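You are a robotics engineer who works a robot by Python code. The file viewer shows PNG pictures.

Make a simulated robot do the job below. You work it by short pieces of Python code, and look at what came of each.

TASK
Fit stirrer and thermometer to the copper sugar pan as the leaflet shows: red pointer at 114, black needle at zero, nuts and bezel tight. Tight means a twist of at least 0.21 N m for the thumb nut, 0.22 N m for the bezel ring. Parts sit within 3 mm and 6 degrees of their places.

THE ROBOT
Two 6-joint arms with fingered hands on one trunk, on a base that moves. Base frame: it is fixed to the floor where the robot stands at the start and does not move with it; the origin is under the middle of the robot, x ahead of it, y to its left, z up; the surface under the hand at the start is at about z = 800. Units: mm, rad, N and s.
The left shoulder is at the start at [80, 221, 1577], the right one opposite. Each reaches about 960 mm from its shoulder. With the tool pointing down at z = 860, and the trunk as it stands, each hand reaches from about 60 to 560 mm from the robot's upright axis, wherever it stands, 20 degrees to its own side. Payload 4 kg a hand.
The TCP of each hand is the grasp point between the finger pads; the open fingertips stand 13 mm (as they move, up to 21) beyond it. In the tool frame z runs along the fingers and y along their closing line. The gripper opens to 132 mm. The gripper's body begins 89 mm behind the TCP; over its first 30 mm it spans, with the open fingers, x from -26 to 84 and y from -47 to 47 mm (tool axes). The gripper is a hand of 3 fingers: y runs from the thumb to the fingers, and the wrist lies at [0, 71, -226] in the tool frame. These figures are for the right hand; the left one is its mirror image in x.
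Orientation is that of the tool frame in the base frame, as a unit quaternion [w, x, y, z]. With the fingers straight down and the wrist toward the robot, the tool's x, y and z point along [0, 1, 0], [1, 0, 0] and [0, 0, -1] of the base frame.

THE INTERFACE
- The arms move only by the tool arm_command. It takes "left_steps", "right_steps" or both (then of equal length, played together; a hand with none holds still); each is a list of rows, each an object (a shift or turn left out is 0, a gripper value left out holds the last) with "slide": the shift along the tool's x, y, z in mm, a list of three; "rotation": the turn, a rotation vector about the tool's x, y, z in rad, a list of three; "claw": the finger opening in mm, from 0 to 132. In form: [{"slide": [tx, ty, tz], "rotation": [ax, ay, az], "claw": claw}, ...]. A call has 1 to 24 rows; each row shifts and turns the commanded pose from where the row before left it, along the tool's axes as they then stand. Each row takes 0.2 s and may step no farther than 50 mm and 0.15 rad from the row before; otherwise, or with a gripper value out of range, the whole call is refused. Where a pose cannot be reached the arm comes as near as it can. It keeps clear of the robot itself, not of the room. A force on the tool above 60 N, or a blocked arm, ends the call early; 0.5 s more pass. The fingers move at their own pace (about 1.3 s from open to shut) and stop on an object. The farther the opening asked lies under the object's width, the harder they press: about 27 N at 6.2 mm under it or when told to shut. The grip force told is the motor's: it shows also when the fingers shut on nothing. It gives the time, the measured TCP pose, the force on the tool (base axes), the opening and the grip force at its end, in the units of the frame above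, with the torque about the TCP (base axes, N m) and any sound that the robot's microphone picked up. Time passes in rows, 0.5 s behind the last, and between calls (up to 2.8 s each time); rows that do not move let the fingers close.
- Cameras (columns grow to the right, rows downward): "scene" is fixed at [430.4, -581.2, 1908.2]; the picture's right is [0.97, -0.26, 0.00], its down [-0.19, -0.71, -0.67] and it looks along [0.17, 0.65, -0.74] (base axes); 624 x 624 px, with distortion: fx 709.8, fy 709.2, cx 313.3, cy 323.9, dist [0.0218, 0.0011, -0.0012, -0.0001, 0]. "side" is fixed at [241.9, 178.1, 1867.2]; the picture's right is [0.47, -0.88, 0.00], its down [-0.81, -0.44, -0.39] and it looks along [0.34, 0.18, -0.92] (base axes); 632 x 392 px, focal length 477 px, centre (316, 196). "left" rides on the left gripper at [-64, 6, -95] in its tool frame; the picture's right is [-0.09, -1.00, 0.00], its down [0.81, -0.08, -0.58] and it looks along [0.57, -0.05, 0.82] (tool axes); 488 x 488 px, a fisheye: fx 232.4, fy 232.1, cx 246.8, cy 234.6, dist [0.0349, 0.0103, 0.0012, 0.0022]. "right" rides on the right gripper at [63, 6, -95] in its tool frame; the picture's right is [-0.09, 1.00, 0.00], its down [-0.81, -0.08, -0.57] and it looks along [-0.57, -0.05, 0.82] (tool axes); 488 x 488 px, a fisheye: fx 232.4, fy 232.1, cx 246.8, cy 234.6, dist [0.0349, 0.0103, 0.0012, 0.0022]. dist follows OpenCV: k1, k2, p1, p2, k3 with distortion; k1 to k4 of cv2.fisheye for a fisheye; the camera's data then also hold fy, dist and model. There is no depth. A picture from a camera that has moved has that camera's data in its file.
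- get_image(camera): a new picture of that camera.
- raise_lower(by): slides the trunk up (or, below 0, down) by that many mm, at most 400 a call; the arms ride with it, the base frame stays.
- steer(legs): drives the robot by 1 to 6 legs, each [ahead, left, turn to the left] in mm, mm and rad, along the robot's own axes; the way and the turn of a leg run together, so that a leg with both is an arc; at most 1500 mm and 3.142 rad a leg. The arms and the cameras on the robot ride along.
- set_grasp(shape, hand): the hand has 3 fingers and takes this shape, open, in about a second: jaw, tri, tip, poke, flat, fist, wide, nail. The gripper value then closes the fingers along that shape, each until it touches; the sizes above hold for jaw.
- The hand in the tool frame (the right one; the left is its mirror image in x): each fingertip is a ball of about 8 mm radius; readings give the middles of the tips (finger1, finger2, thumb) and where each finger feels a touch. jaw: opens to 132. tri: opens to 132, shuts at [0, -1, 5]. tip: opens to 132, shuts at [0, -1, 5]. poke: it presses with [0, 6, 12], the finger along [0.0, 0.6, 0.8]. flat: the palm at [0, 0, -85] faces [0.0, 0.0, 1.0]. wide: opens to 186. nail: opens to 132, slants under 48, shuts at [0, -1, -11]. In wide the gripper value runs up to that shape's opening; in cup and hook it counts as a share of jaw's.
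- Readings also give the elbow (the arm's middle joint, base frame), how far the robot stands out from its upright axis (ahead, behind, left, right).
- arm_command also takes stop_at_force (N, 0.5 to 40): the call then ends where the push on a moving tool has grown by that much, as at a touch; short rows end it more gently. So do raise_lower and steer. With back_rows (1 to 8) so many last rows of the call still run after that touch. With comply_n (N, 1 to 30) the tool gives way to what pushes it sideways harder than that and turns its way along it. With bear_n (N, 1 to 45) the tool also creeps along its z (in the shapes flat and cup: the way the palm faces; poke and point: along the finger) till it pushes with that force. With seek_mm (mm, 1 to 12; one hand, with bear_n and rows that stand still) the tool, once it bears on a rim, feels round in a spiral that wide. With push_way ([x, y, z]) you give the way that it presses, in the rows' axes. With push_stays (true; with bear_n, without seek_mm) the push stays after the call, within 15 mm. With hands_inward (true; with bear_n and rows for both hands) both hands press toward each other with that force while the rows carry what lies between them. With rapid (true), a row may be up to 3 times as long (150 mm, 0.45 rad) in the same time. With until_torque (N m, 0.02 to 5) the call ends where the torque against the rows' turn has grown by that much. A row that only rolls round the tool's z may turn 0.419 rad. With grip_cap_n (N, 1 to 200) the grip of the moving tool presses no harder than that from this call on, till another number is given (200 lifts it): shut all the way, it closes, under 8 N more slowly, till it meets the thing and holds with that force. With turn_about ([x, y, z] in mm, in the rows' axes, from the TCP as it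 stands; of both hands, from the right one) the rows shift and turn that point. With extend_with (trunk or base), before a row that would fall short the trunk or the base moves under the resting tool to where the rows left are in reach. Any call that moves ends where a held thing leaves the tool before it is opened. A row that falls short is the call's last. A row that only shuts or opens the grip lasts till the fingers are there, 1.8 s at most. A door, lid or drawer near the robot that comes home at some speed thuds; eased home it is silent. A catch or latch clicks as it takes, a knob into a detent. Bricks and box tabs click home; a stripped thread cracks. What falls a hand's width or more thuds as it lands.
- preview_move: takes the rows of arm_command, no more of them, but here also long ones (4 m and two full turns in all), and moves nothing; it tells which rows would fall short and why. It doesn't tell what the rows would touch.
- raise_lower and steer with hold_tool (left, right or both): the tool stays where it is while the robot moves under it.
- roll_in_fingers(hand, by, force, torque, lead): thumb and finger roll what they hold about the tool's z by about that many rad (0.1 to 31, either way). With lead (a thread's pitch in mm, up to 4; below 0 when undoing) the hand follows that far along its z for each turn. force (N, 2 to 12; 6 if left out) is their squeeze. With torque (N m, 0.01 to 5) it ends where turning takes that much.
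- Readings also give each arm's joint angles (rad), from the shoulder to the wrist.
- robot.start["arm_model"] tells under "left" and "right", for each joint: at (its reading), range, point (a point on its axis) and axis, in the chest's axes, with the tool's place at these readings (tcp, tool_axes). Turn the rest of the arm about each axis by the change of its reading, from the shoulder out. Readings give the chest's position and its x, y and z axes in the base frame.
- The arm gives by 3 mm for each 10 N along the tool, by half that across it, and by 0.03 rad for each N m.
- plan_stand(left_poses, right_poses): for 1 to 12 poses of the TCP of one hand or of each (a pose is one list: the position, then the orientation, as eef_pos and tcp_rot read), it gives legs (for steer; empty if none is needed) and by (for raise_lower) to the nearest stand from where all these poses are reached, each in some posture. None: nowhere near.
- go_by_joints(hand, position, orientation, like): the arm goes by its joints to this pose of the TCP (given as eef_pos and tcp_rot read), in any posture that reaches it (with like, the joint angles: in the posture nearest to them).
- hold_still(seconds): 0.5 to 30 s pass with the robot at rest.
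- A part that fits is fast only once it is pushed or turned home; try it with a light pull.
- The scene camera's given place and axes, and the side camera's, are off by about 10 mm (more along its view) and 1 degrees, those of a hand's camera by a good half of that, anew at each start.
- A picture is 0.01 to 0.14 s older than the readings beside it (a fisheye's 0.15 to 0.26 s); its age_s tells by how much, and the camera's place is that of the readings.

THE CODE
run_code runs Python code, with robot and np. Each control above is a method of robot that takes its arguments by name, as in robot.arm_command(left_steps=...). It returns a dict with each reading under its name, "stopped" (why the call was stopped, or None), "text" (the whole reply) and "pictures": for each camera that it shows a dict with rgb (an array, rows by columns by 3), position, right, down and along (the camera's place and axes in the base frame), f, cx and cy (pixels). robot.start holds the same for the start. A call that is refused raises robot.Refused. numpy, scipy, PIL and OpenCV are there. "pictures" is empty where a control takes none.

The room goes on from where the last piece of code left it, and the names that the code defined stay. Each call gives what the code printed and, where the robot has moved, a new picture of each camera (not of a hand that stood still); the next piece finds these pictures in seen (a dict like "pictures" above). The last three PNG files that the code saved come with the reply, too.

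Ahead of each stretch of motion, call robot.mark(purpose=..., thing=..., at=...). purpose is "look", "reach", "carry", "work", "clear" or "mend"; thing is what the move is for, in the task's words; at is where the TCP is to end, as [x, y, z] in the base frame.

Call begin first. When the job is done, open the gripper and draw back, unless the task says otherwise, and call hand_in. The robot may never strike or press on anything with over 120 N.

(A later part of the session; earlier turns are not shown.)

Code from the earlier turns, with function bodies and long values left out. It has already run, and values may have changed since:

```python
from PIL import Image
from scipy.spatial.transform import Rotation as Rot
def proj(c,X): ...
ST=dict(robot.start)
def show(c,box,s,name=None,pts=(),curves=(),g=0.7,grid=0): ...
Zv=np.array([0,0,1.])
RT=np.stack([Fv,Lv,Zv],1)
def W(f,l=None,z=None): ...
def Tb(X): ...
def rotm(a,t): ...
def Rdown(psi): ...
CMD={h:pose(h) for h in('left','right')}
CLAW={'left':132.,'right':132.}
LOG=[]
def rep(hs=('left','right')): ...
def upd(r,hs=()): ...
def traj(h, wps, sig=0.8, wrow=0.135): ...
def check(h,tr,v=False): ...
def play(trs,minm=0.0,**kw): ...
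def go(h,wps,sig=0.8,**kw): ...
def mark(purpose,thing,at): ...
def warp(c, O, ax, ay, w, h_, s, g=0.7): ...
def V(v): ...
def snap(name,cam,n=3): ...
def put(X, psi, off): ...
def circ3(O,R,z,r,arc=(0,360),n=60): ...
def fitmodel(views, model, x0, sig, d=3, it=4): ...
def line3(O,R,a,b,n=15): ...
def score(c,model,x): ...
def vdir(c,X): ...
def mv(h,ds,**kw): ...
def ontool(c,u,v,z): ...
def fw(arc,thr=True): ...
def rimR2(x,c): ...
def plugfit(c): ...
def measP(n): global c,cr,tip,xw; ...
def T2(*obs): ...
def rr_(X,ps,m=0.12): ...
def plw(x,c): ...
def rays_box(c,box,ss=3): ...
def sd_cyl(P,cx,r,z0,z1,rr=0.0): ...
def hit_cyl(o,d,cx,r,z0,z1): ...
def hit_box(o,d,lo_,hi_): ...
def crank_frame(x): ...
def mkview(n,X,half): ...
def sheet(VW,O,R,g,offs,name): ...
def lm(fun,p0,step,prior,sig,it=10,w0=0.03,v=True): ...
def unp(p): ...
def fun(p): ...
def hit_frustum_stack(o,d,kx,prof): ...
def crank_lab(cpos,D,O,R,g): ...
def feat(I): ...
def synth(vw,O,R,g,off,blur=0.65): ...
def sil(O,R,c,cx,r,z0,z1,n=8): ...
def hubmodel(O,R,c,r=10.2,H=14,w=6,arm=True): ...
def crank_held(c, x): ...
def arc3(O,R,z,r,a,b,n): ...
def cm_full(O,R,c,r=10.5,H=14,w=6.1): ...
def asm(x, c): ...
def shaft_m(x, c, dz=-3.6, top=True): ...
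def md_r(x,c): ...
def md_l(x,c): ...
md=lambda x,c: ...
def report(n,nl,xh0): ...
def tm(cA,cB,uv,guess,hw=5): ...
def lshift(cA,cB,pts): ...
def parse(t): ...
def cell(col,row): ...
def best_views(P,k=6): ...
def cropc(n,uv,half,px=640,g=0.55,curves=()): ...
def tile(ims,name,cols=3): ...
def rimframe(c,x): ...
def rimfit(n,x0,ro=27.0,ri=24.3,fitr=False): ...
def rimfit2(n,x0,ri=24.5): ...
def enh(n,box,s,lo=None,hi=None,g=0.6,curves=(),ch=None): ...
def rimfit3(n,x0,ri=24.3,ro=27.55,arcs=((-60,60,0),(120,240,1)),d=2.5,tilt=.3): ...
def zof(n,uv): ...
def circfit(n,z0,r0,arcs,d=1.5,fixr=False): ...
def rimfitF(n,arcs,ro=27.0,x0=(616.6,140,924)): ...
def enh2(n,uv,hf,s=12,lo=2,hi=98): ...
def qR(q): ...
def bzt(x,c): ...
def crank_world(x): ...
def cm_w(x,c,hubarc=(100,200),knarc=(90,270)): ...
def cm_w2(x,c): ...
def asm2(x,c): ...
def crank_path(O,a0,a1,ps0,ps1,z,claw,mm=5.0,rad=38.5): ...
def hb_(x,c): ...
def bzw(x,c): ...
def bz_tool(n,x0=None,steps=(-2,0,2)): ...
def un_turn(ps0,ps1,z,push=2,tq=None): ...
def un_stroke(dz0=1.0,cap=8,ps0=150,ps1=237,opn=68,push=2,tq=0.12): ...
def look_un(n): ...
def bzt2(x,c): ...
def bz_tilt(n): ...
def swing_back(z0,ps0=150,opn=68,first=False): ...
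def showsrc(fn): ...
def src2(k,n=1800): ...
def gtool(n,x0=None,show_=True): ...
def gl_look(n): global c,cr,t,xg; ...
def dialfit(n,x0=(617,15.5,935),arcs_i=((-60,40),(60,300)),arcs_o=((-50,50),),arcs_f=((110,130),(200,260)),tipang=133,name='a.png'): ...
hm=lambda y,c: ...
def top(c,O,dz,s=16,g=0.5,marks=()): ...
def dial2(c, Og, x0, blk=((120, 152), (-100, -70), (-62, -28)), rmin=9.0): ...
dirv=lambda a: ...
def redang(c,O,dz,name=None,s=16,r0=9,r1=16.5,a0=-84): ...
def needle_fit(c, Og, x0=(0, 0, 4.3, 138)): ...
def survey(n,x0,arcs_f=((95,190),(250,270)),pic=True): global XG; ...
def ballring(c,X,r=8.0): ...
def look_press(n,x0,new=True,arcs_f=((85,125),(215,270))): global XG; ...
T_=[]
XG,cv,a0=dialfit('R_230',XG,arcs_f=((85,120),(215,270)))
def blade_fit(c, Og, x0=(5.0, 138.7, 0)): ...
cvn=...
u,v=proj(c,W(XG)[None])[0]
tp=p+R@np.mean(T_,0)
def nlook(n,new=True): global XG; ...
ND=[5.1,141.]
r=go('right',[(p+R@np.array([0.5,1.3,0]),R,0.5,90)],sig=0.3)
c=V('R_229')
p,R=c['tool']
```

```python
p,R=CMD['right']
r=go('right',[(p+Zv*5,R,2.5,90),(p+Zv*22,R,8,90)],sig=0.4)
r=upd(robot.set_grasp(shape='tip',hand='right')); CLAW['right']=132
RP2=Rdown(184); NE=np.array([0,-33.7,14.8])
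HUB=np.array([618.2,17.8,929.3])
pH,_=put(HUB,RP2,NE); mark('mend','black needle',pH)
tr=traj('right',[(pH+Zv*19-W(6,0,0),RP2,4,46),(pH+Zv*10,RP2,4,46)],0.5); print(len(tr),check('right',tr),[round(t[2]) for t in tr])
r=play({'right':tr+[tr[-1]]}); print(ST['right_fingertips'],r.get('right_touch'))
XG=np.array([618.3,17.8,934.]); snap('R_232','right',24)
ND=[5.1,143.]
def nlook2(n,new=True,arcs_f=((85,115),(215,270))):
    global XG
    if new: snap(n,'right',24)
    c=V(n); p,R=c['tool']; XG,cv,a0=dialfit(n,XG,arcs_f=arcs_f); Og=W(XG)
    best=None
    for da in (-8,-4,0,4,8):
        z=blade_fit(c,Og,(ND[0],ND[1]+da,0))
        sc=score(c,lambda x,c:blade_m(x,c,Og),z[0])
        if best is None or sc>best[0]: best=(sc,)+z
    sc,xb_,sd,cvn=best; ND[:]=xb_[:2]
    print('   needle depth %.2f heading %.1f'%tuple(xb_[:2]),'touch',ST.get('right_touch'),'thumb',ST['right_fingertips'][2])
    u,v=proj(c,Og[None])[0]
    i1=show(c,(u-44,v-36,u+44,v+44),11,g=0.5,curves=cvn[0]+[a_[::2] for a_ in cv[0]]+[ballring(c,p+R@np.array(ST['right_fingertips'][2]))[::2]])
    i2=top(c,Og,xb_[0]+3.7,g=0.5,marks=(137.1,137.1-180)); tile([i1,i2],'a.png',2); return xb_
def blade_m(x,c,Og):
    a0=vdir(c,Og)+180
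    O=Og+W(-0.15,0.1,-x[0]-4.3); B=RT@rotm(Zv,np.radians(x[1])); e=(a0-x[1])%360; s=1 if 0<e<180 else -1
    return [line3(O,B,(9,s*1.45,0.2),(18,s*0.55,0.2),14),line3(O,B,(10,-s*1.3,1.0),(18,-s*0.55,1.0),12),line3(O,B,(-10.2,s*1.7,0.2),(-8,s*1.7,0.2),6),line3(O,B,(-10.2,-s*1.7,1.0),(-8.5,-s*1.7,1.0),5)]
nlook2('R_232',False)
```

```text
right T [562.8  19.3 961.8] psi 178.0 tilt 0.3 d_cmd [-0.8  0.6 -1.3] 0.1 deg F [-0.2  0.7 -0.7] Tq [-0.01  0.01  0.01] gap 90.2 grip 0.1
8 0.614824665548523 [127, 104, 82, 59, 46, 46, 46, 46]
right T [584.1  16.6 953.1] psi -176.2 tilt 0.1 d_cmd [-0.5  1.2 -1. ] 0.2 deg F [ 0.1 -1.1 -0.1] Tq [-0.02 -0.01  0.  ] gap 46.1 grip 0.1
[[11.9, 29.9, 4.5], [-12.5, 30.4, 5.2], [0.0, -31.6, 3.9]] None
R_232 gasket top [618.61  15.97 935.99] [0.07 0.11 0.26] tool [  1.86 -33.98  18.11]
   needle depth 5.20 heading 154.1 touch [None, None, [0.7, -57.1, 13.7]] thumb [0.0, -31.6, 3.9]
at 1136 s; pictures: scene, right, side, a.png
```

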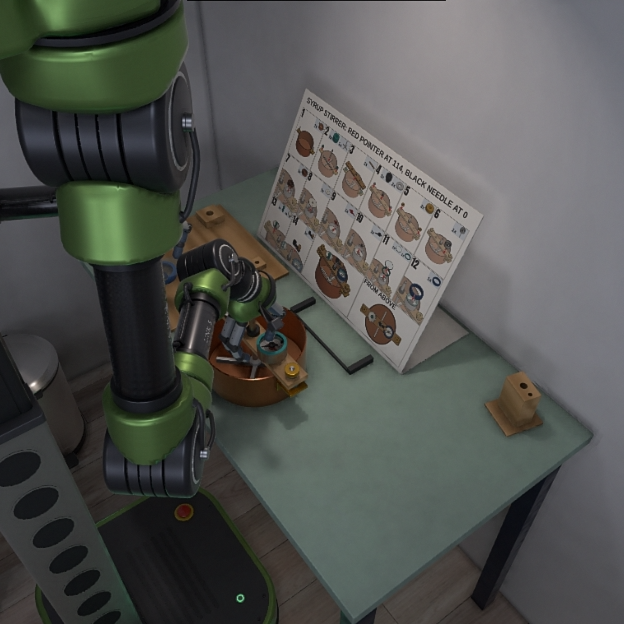

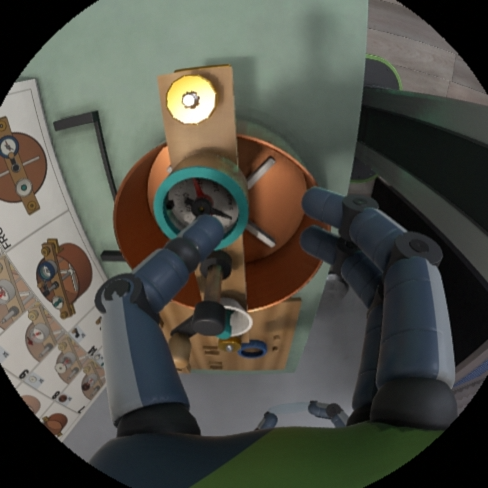

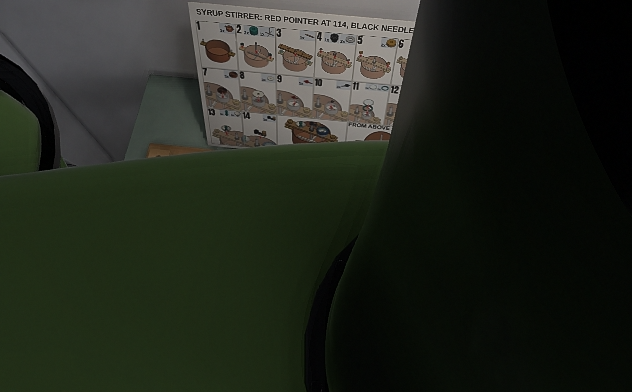

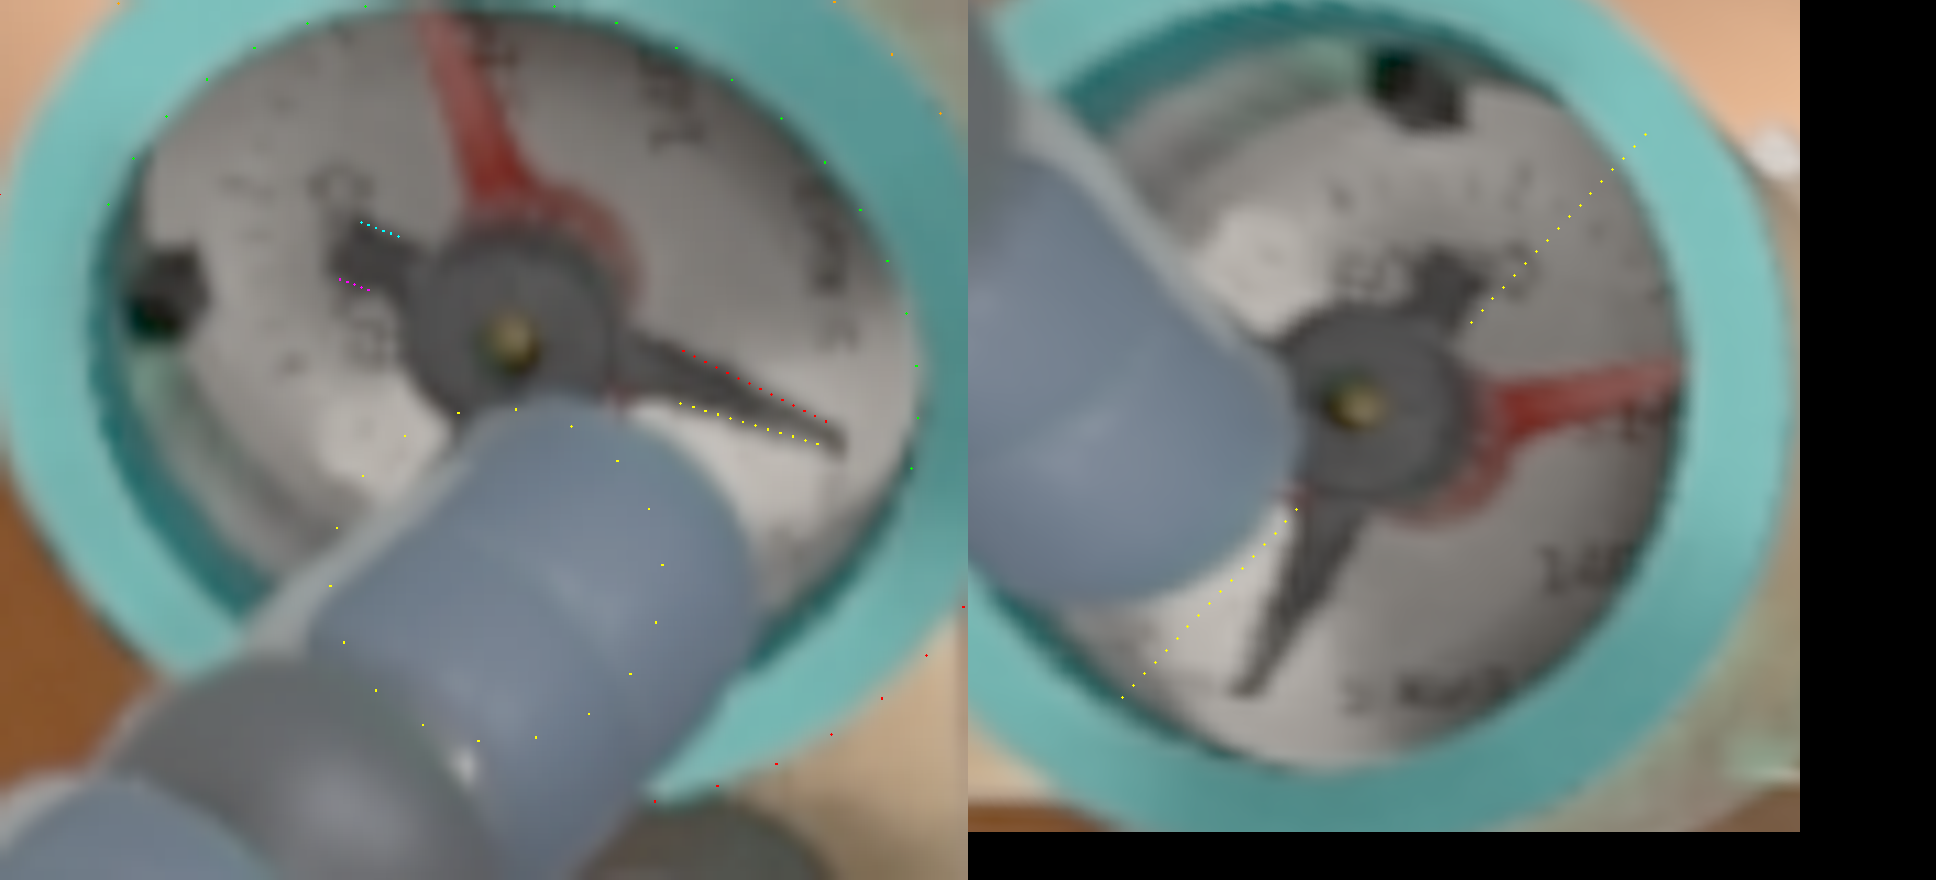

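```python
ST['right_touch']=None
p,R=CMD['right']
r=go('right',[(p+R@np.array([1.9,-0.3,5.5]),R,2,46)],sig=0.4); print(r.get('right_touch'))
nlook2('R_233')
```

```text
right T [584.3  14.3 947.8] psi -176.2 tilt 0.1 d_cmd [-0.7  0.7 -0.8] 0.2 deg F [ 0.1 -0.   0.1] Tq [ 0.    0.   -0.01] gap 46.1 grip 0.1
None
R_233 gasket top [618.    15.88 934.97] [0.07 0.11 0.25] tool [  0.   -33.07  13.63]
   needle depth 5.11 heading 153.8 touch None thumb [0.0, -31.9, 4.1]
at 1137 s; pictures: scene, right, side, a.png
```

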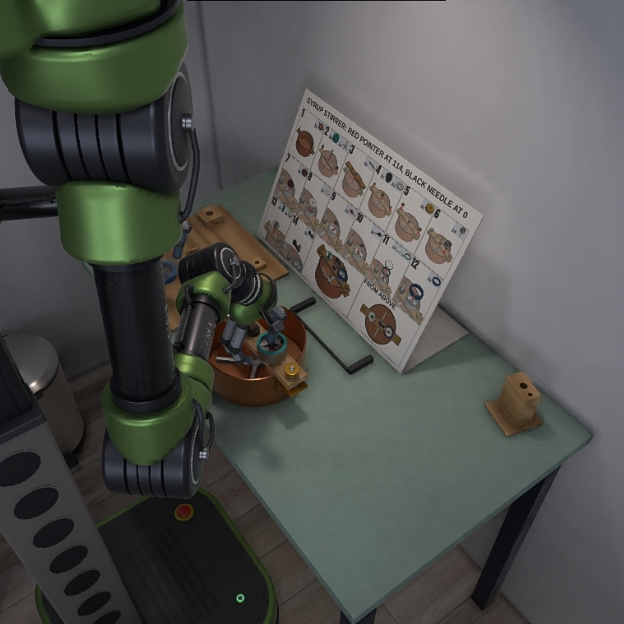

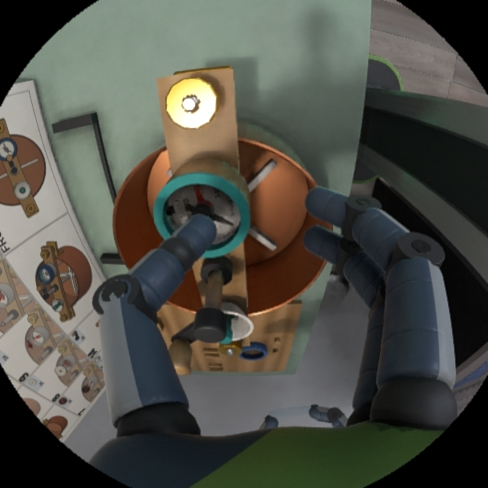

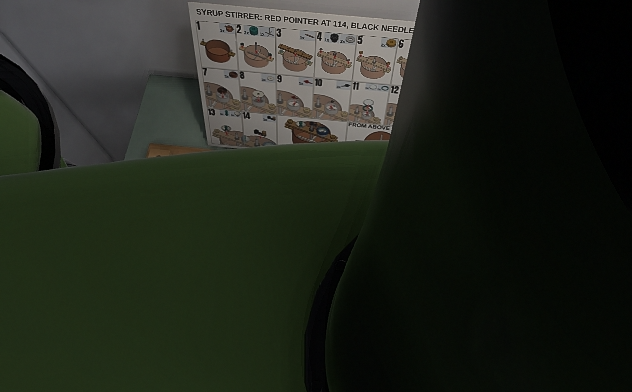

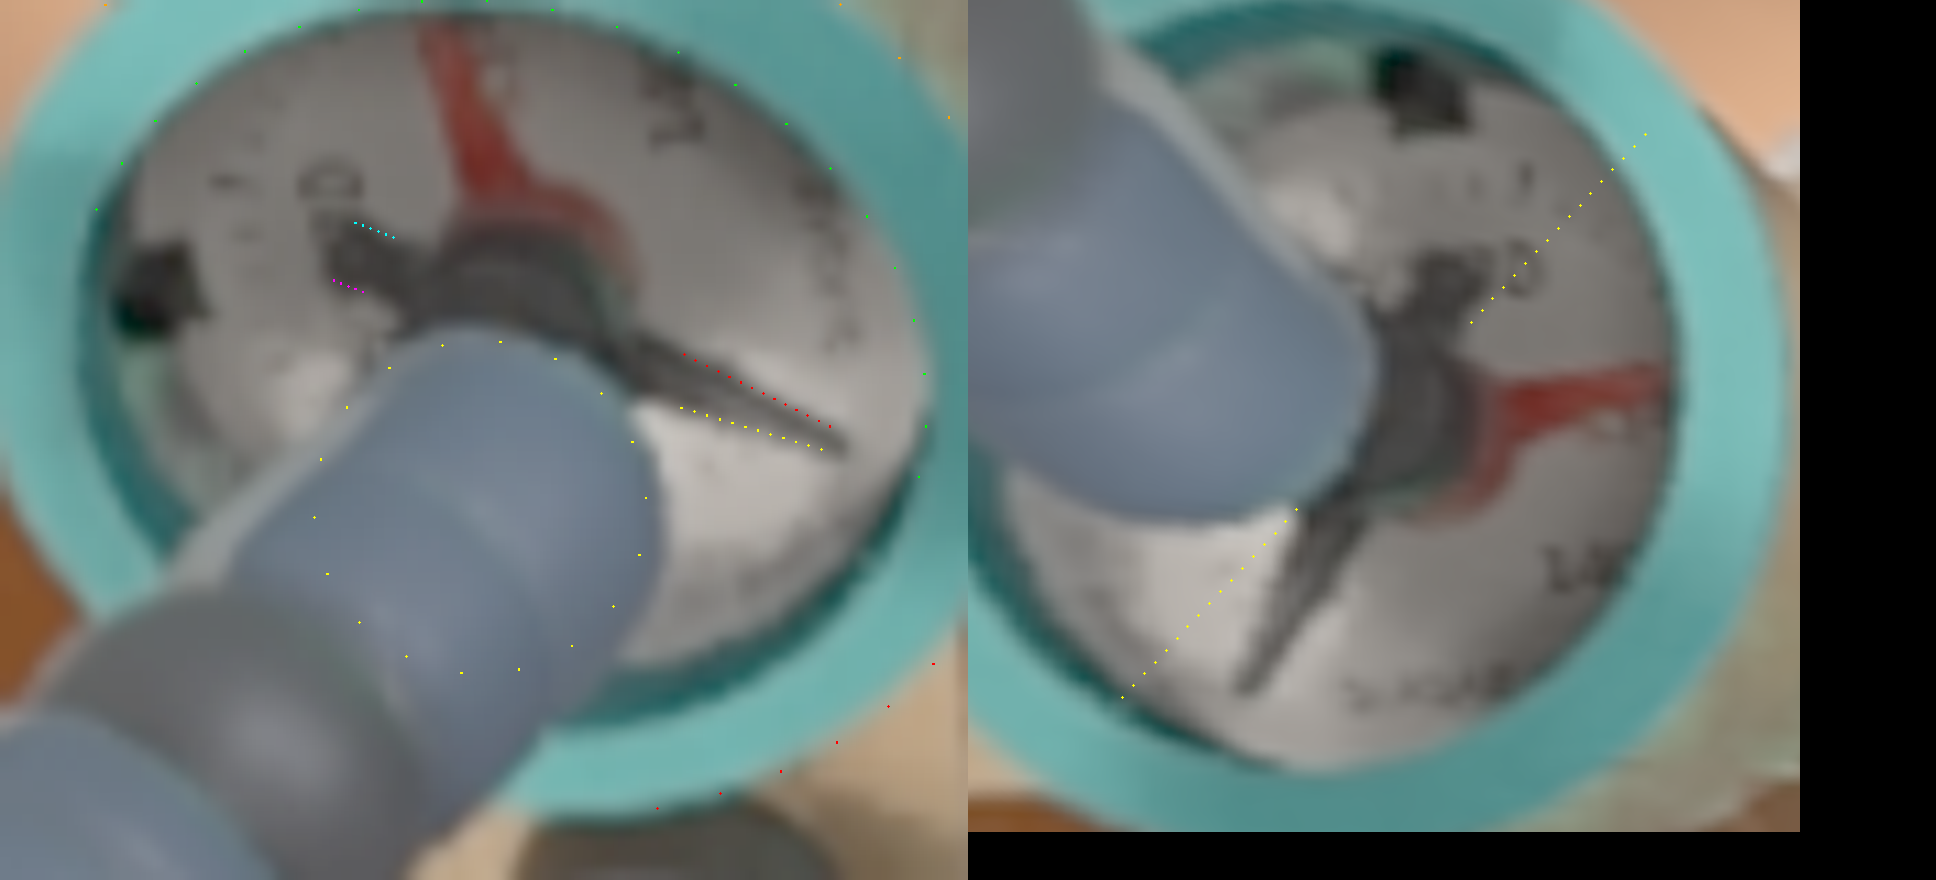

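```python
r=mv('right',[(0,0,-0.8)]*10,stop_at_force=1.8); print(r['text'].split('\n')[0],ST['right_fingertips'],r.get('right_touch'),r.get('heard'))
def touches(n=3):
    T_=[];F_=[]
    for i in range(n):
        r=upd(robot.hold_still(seconds=0.5)); t_=r.get('right_touch'); F_.append(Tb(r['right_mean force']))
        if t_ and t_[2]: T_.append(t_[2])
    print('touches',T_,'mean',np.mean(T_,0).round(1) if T_ else None,'F',np.mean(F_,0).round(2))
touches(2)
nlook2('R_234')
```

```text
STOPPED: stopped in row 9 (right hand): the force on the tool changed by as much as was asked; the commanded pose now lies on the row's line, as far along as the tool got
right T [584.6  12.9 943.1] psi -176.2 tilt 0.0 d_cmd [0. 0. 0.] 0.0 deg F [ 0.3 -0.4  1.5] Tq [-0.01  0.01 -0.03] gap 46.2 grip 0.0
clock: 1139.5 [[11.9, 29.9, 4.5], [-12.5, 30.4, 5.2], [0.0, -31.9, 4.1]] [None, None, [-0.1, -34.8, 14.1]] None
touches [[0.0, -34.9, 13.7], [-0.4, -35.4, 13.8]] mean [ -0.2 -35.2  13.8] F [-0.05 -0.29  0.64]
R_234 gasket top [617.49  15.44 935.29] [0.07 0.1  0.22] tool [ -0.3  -32.97   7.81]
   needle depth 5.14 heading 153.9 touch [None, None, [-0.4, -35.4, 13.8]] thumb [0.0, -31.9, 4.1]
at 1141 s; pictures: scene, right, side, a.png
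```

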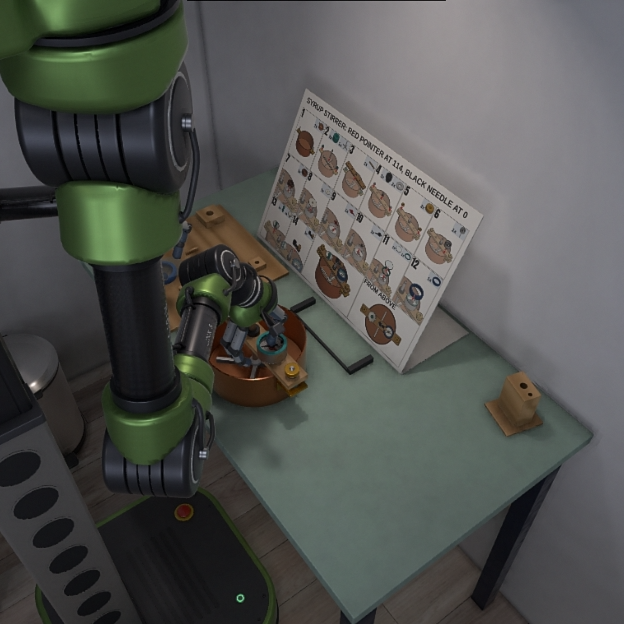

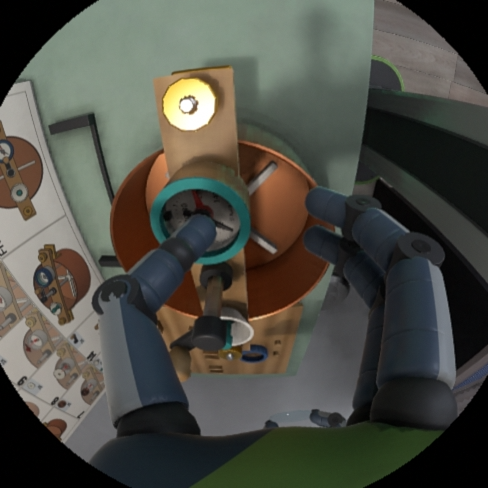

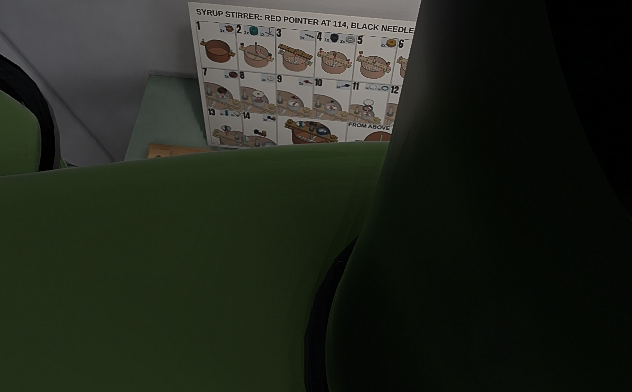

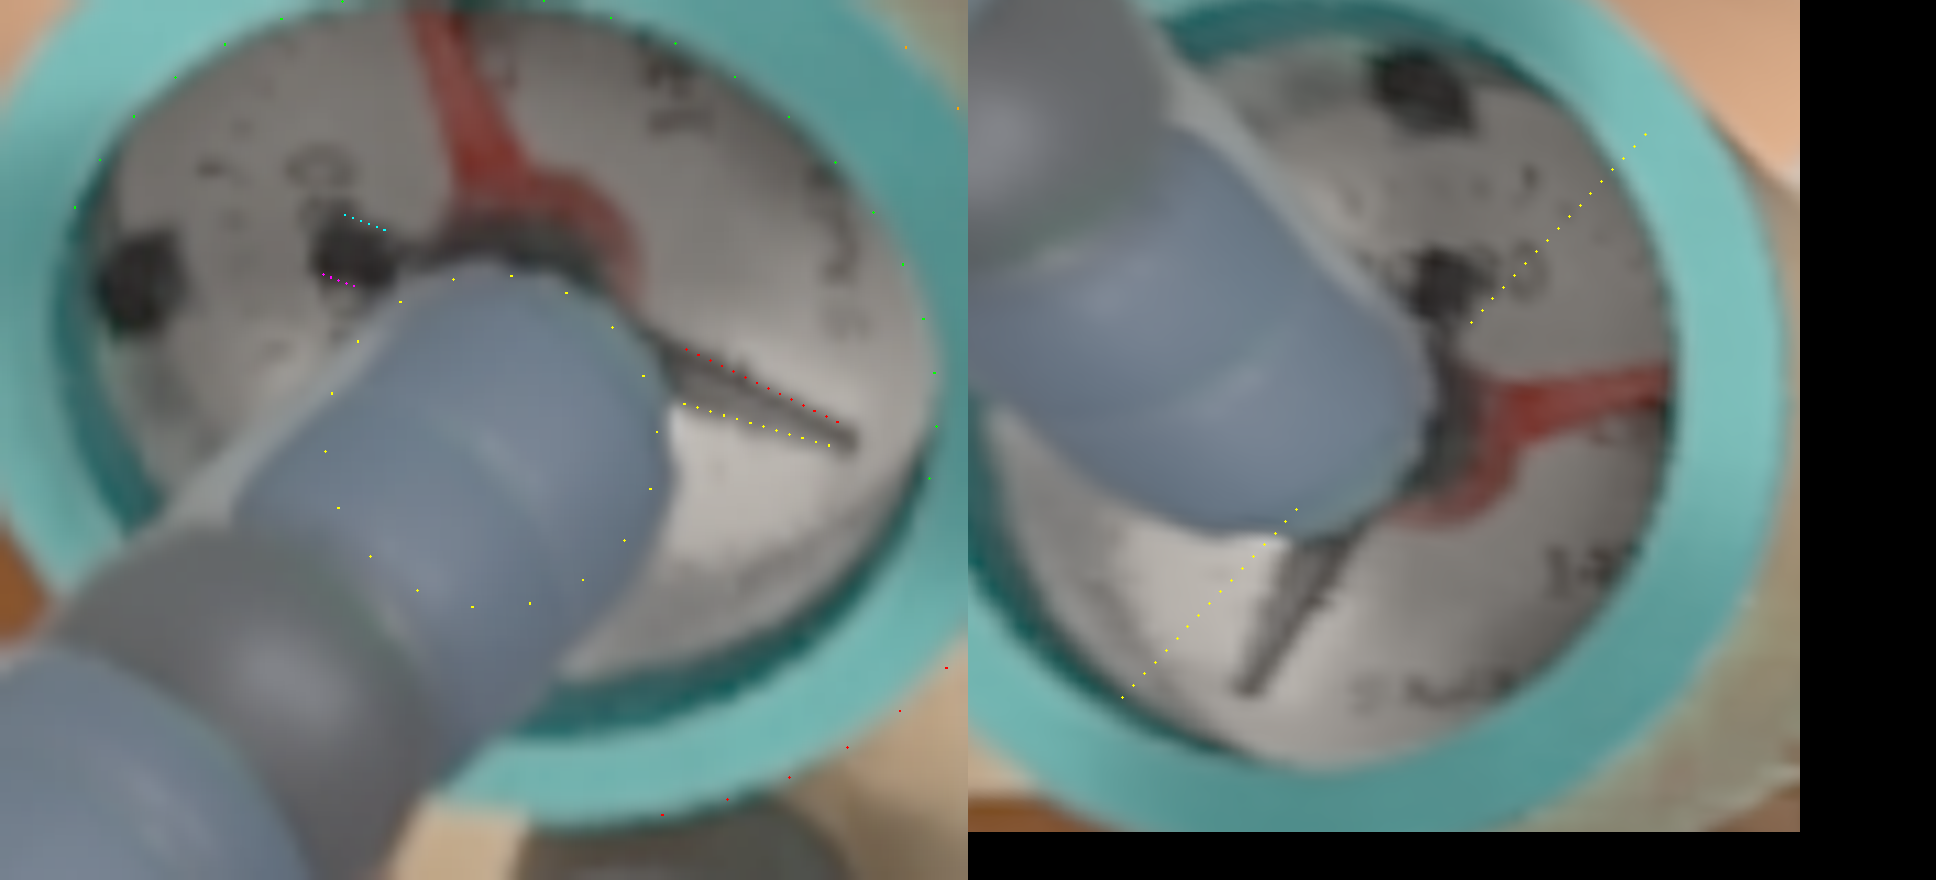

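```python
def twist(deg,n=3,push=1.5,about=(-0.3,-33.3,13.9)):
    a_=np.radians(deg); kw={'bear_n':push} if push else {}
    r=upd(robot.arm_command(right_steps=[{'rotation':[0,0,a_/n]}]*n,turn_about=list(about),**kw))
    p,R=CMD['right']; R2=R@rotm(Zv,a_); ab=np.array(about); p2=p+R@ab-R2@ab; CMD['right']=(p2,R2); rep(('right',)); print(r.get('right_touch'),r.get('heard')); return r
r=twist(9,4)
nlook2('R_235')
```

```text
extra {'heard': 'snap, snap'}
right T [585.2  18.7 943.2] psi 174.8 tilt 0.1 d_cmd [0.6 0.6 0.1] 0.1 deg F [-0.7 -0.7 -0.6] Tq [ 0.03 -0.   -0.01] gap 46.3 grip 0.0
[None, None, [-0.9, -36.1, 14.8]] snap, snap
R_235 gasket top [617.76  15.36 935.55] [0.07 0.09 0.21] tool [ -0.19 -33.24   7.55]
   needle depth 6.46 heading 151.6 touch [None, None, [-0.9, -36.1, 14.8]] thumb [-0.7, -33.0, 5.8]
at 1142 s; pictures: scene, right, side, a.png
```

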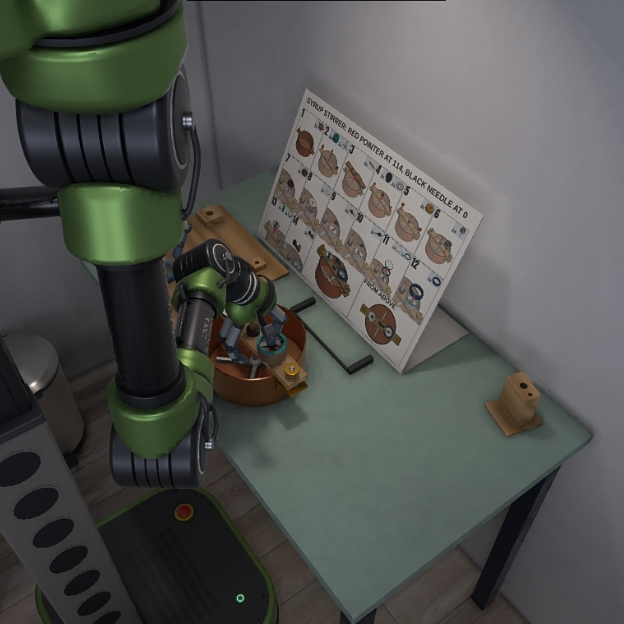

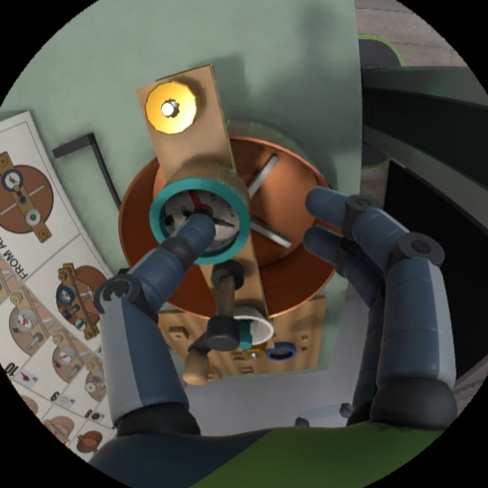

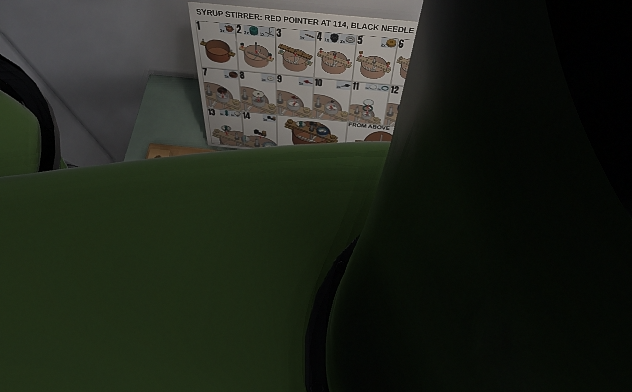

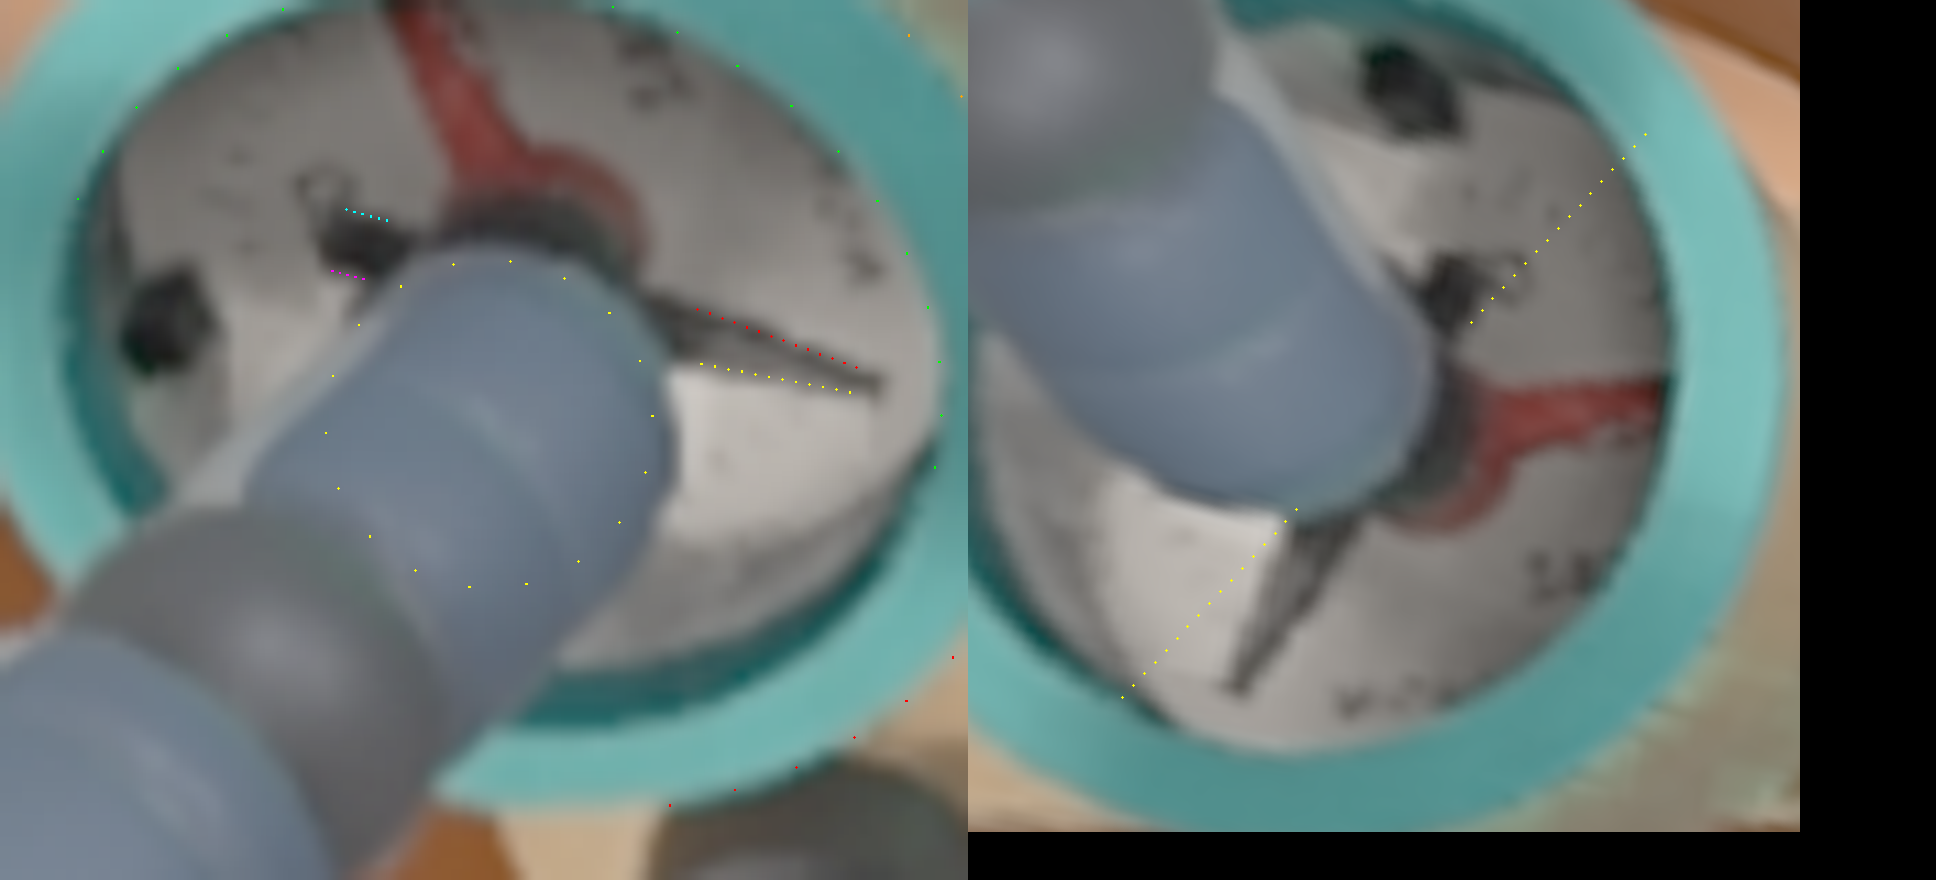

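```python
print(LOG[-1]['text'][:400])
snap('R_235','right',40)
ims=[]
for n,x0 in (('R_234',[617.49,15.44,935.29]),('R_235',[617.76,15.36,935.55])):
    c=V(n); xg_,cv,a0=dialfit(n,x0,arcs_f=((85,115),(215,270))); Og=W(xg_)
    for dz in (17.6,13.5):
        ims.append(top(c,Og,dz,s=17,g=0.5,marks=(137.1,-79.6,100.4)))
    redang(c,Og+W(-.2,0,0),14.0,r0=8.5,r1=14,a0=-82)
tile(ims,'a.png',2)
```

```text
clock: 1142.0
left_eef_pos: [410.9, 434.0, 980.7]
left_tcp_rot: [-0.013, 0.93, -0.368, 0.008]
left_wrist_force: [0.7, 0.2, -1.2]
left_wrist_torque: [-0.03, -0.02, 0.0]
left_finger_gap: 40.3
left_grip_force: 4.9
left_shape: nail
left_fingertips: [[-11.6, 29.4, -10.7], [12.2, 28.4, -9.7], [-0.4, -28.9, -11.6]]
left_touch: [[-6.3, 24.5, -3.3], [7.4, 25.3, -1.3], [0.0, -29.1, -1.8]]
left_joint angles:
R_234 gasket top [617.5   15.46 935.25] [0.07 0.11 0.22] tool [ -0.32 -32.98   7.85]
dz 14.0 line dir -78.2, offset at axis 0.41 through axis -76.2 [[8.5, 1.0, 3.47], [10.0, 1.01, 3.37], [11.5, 1.26, 3.01], [13.0, 1.24, 3.08]]
R_235 gasket top [617.79  15.38 935.5 ] [0.08 0.09 0.22] tool [ -0.21 -33.27   7.6 ]
dz 14.0 line dir -78.7, offset at axis -0.27 through axis -79.9 [[8.5, 0.3, 3.58], [10.0, 0.18, 3.74], [11.5, 0.46, 3.05], [13.0, 0.48, 2.52]]
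at 1142 s; pictures: a.png
```

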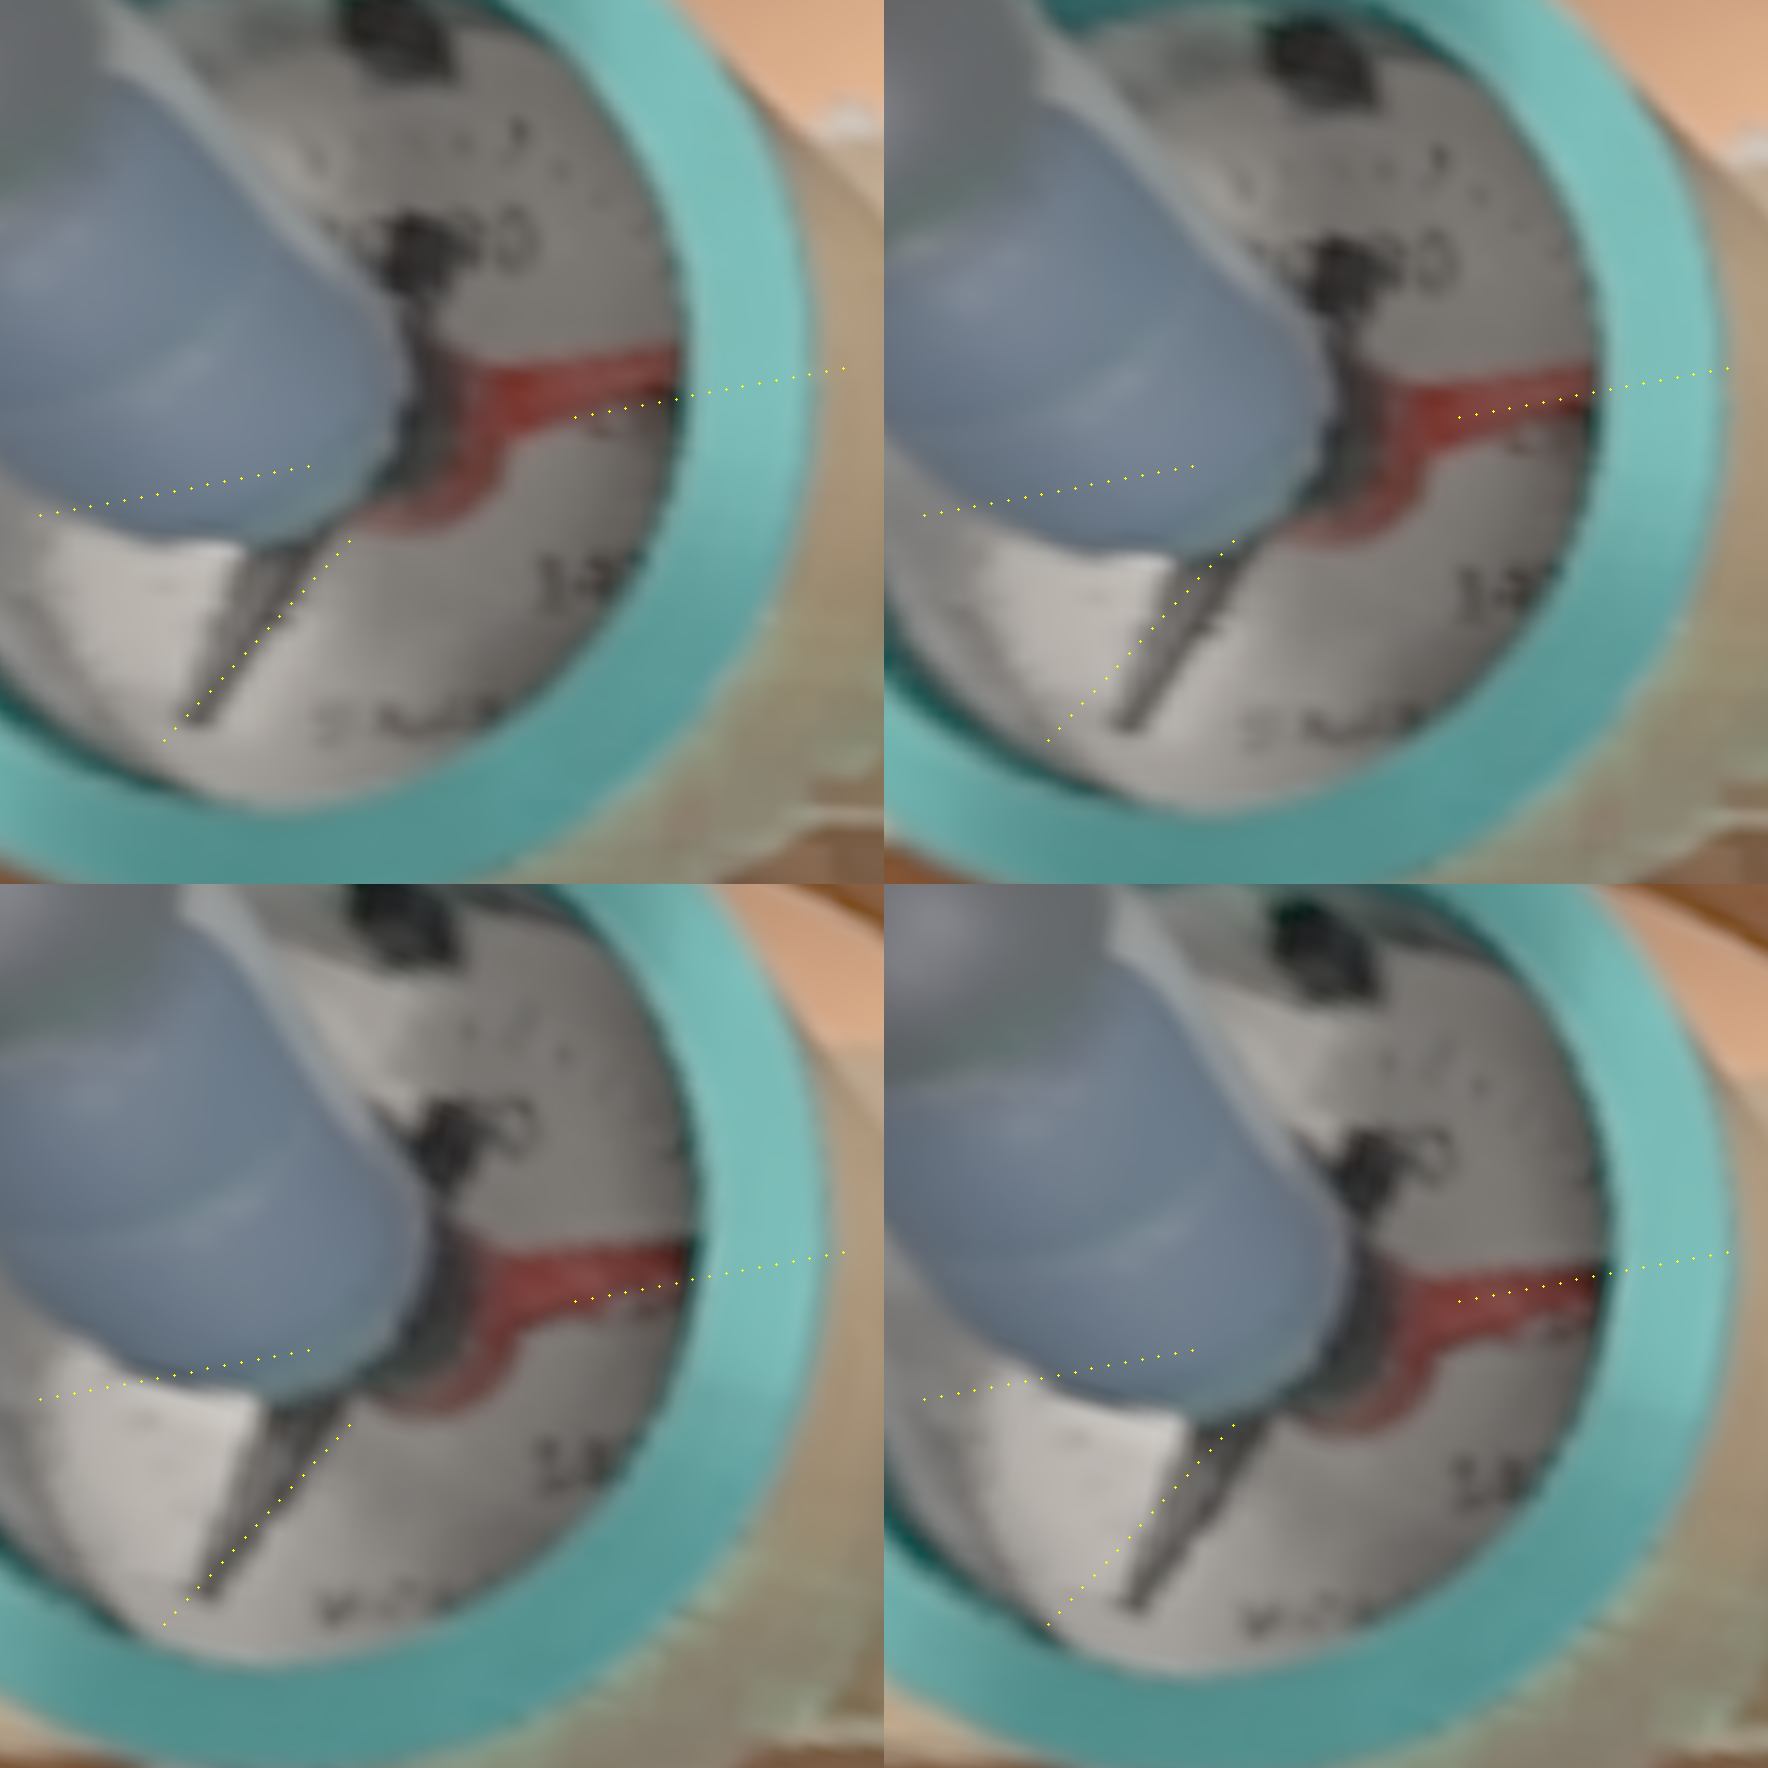

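```python
touches(1)
a_=np.radians(6); ab=np.array([-0.3,-33.5,14.8])
r=upd(robot.arm_command(right_steps=[{'slide':[0,0,0.3]}]+[{'rotation':[0,0,a_/4]}]*4+[{},{}],turn_about=list(ab)))
p,R=CMD['right']; R2=R@rotm(Zv,a_); CMD['right']=(p+R@ab-R2@ab-Zv*0.3,R2); rep(('right',)); print(r.get('right_touch'),r.get('heard'),r.get('right_mean force'))
nlook2('R_236')
```

```text
touches [] mean None F [-0.15  0.1   0.07]
right T [585.3  23.4 943.2] psi 169.1 tilt 0.0 d_cmd [0.2 1.7 0.4] 0.3 deg F [0.5 0.2 3. ] Tq [ 0.   -0.08 -0.05] gap 44.8 grip 0.0
[None, None, [1.4, -34.8, 15.1]] None [0.12, -0.41, 1.06]
R_236 gasket top [617.57  14.89 935.76] [0.08 0.1  0.23] tool [  0.34 -33.16   7.04]
   needle depth 6.31 heading 152.3 touch [None, None, [1.4, -34.8, 15.1]] thumb [-0.8, -32.2, 4.2]
at 1144 s; pictures: scene, right, side, a.png
```

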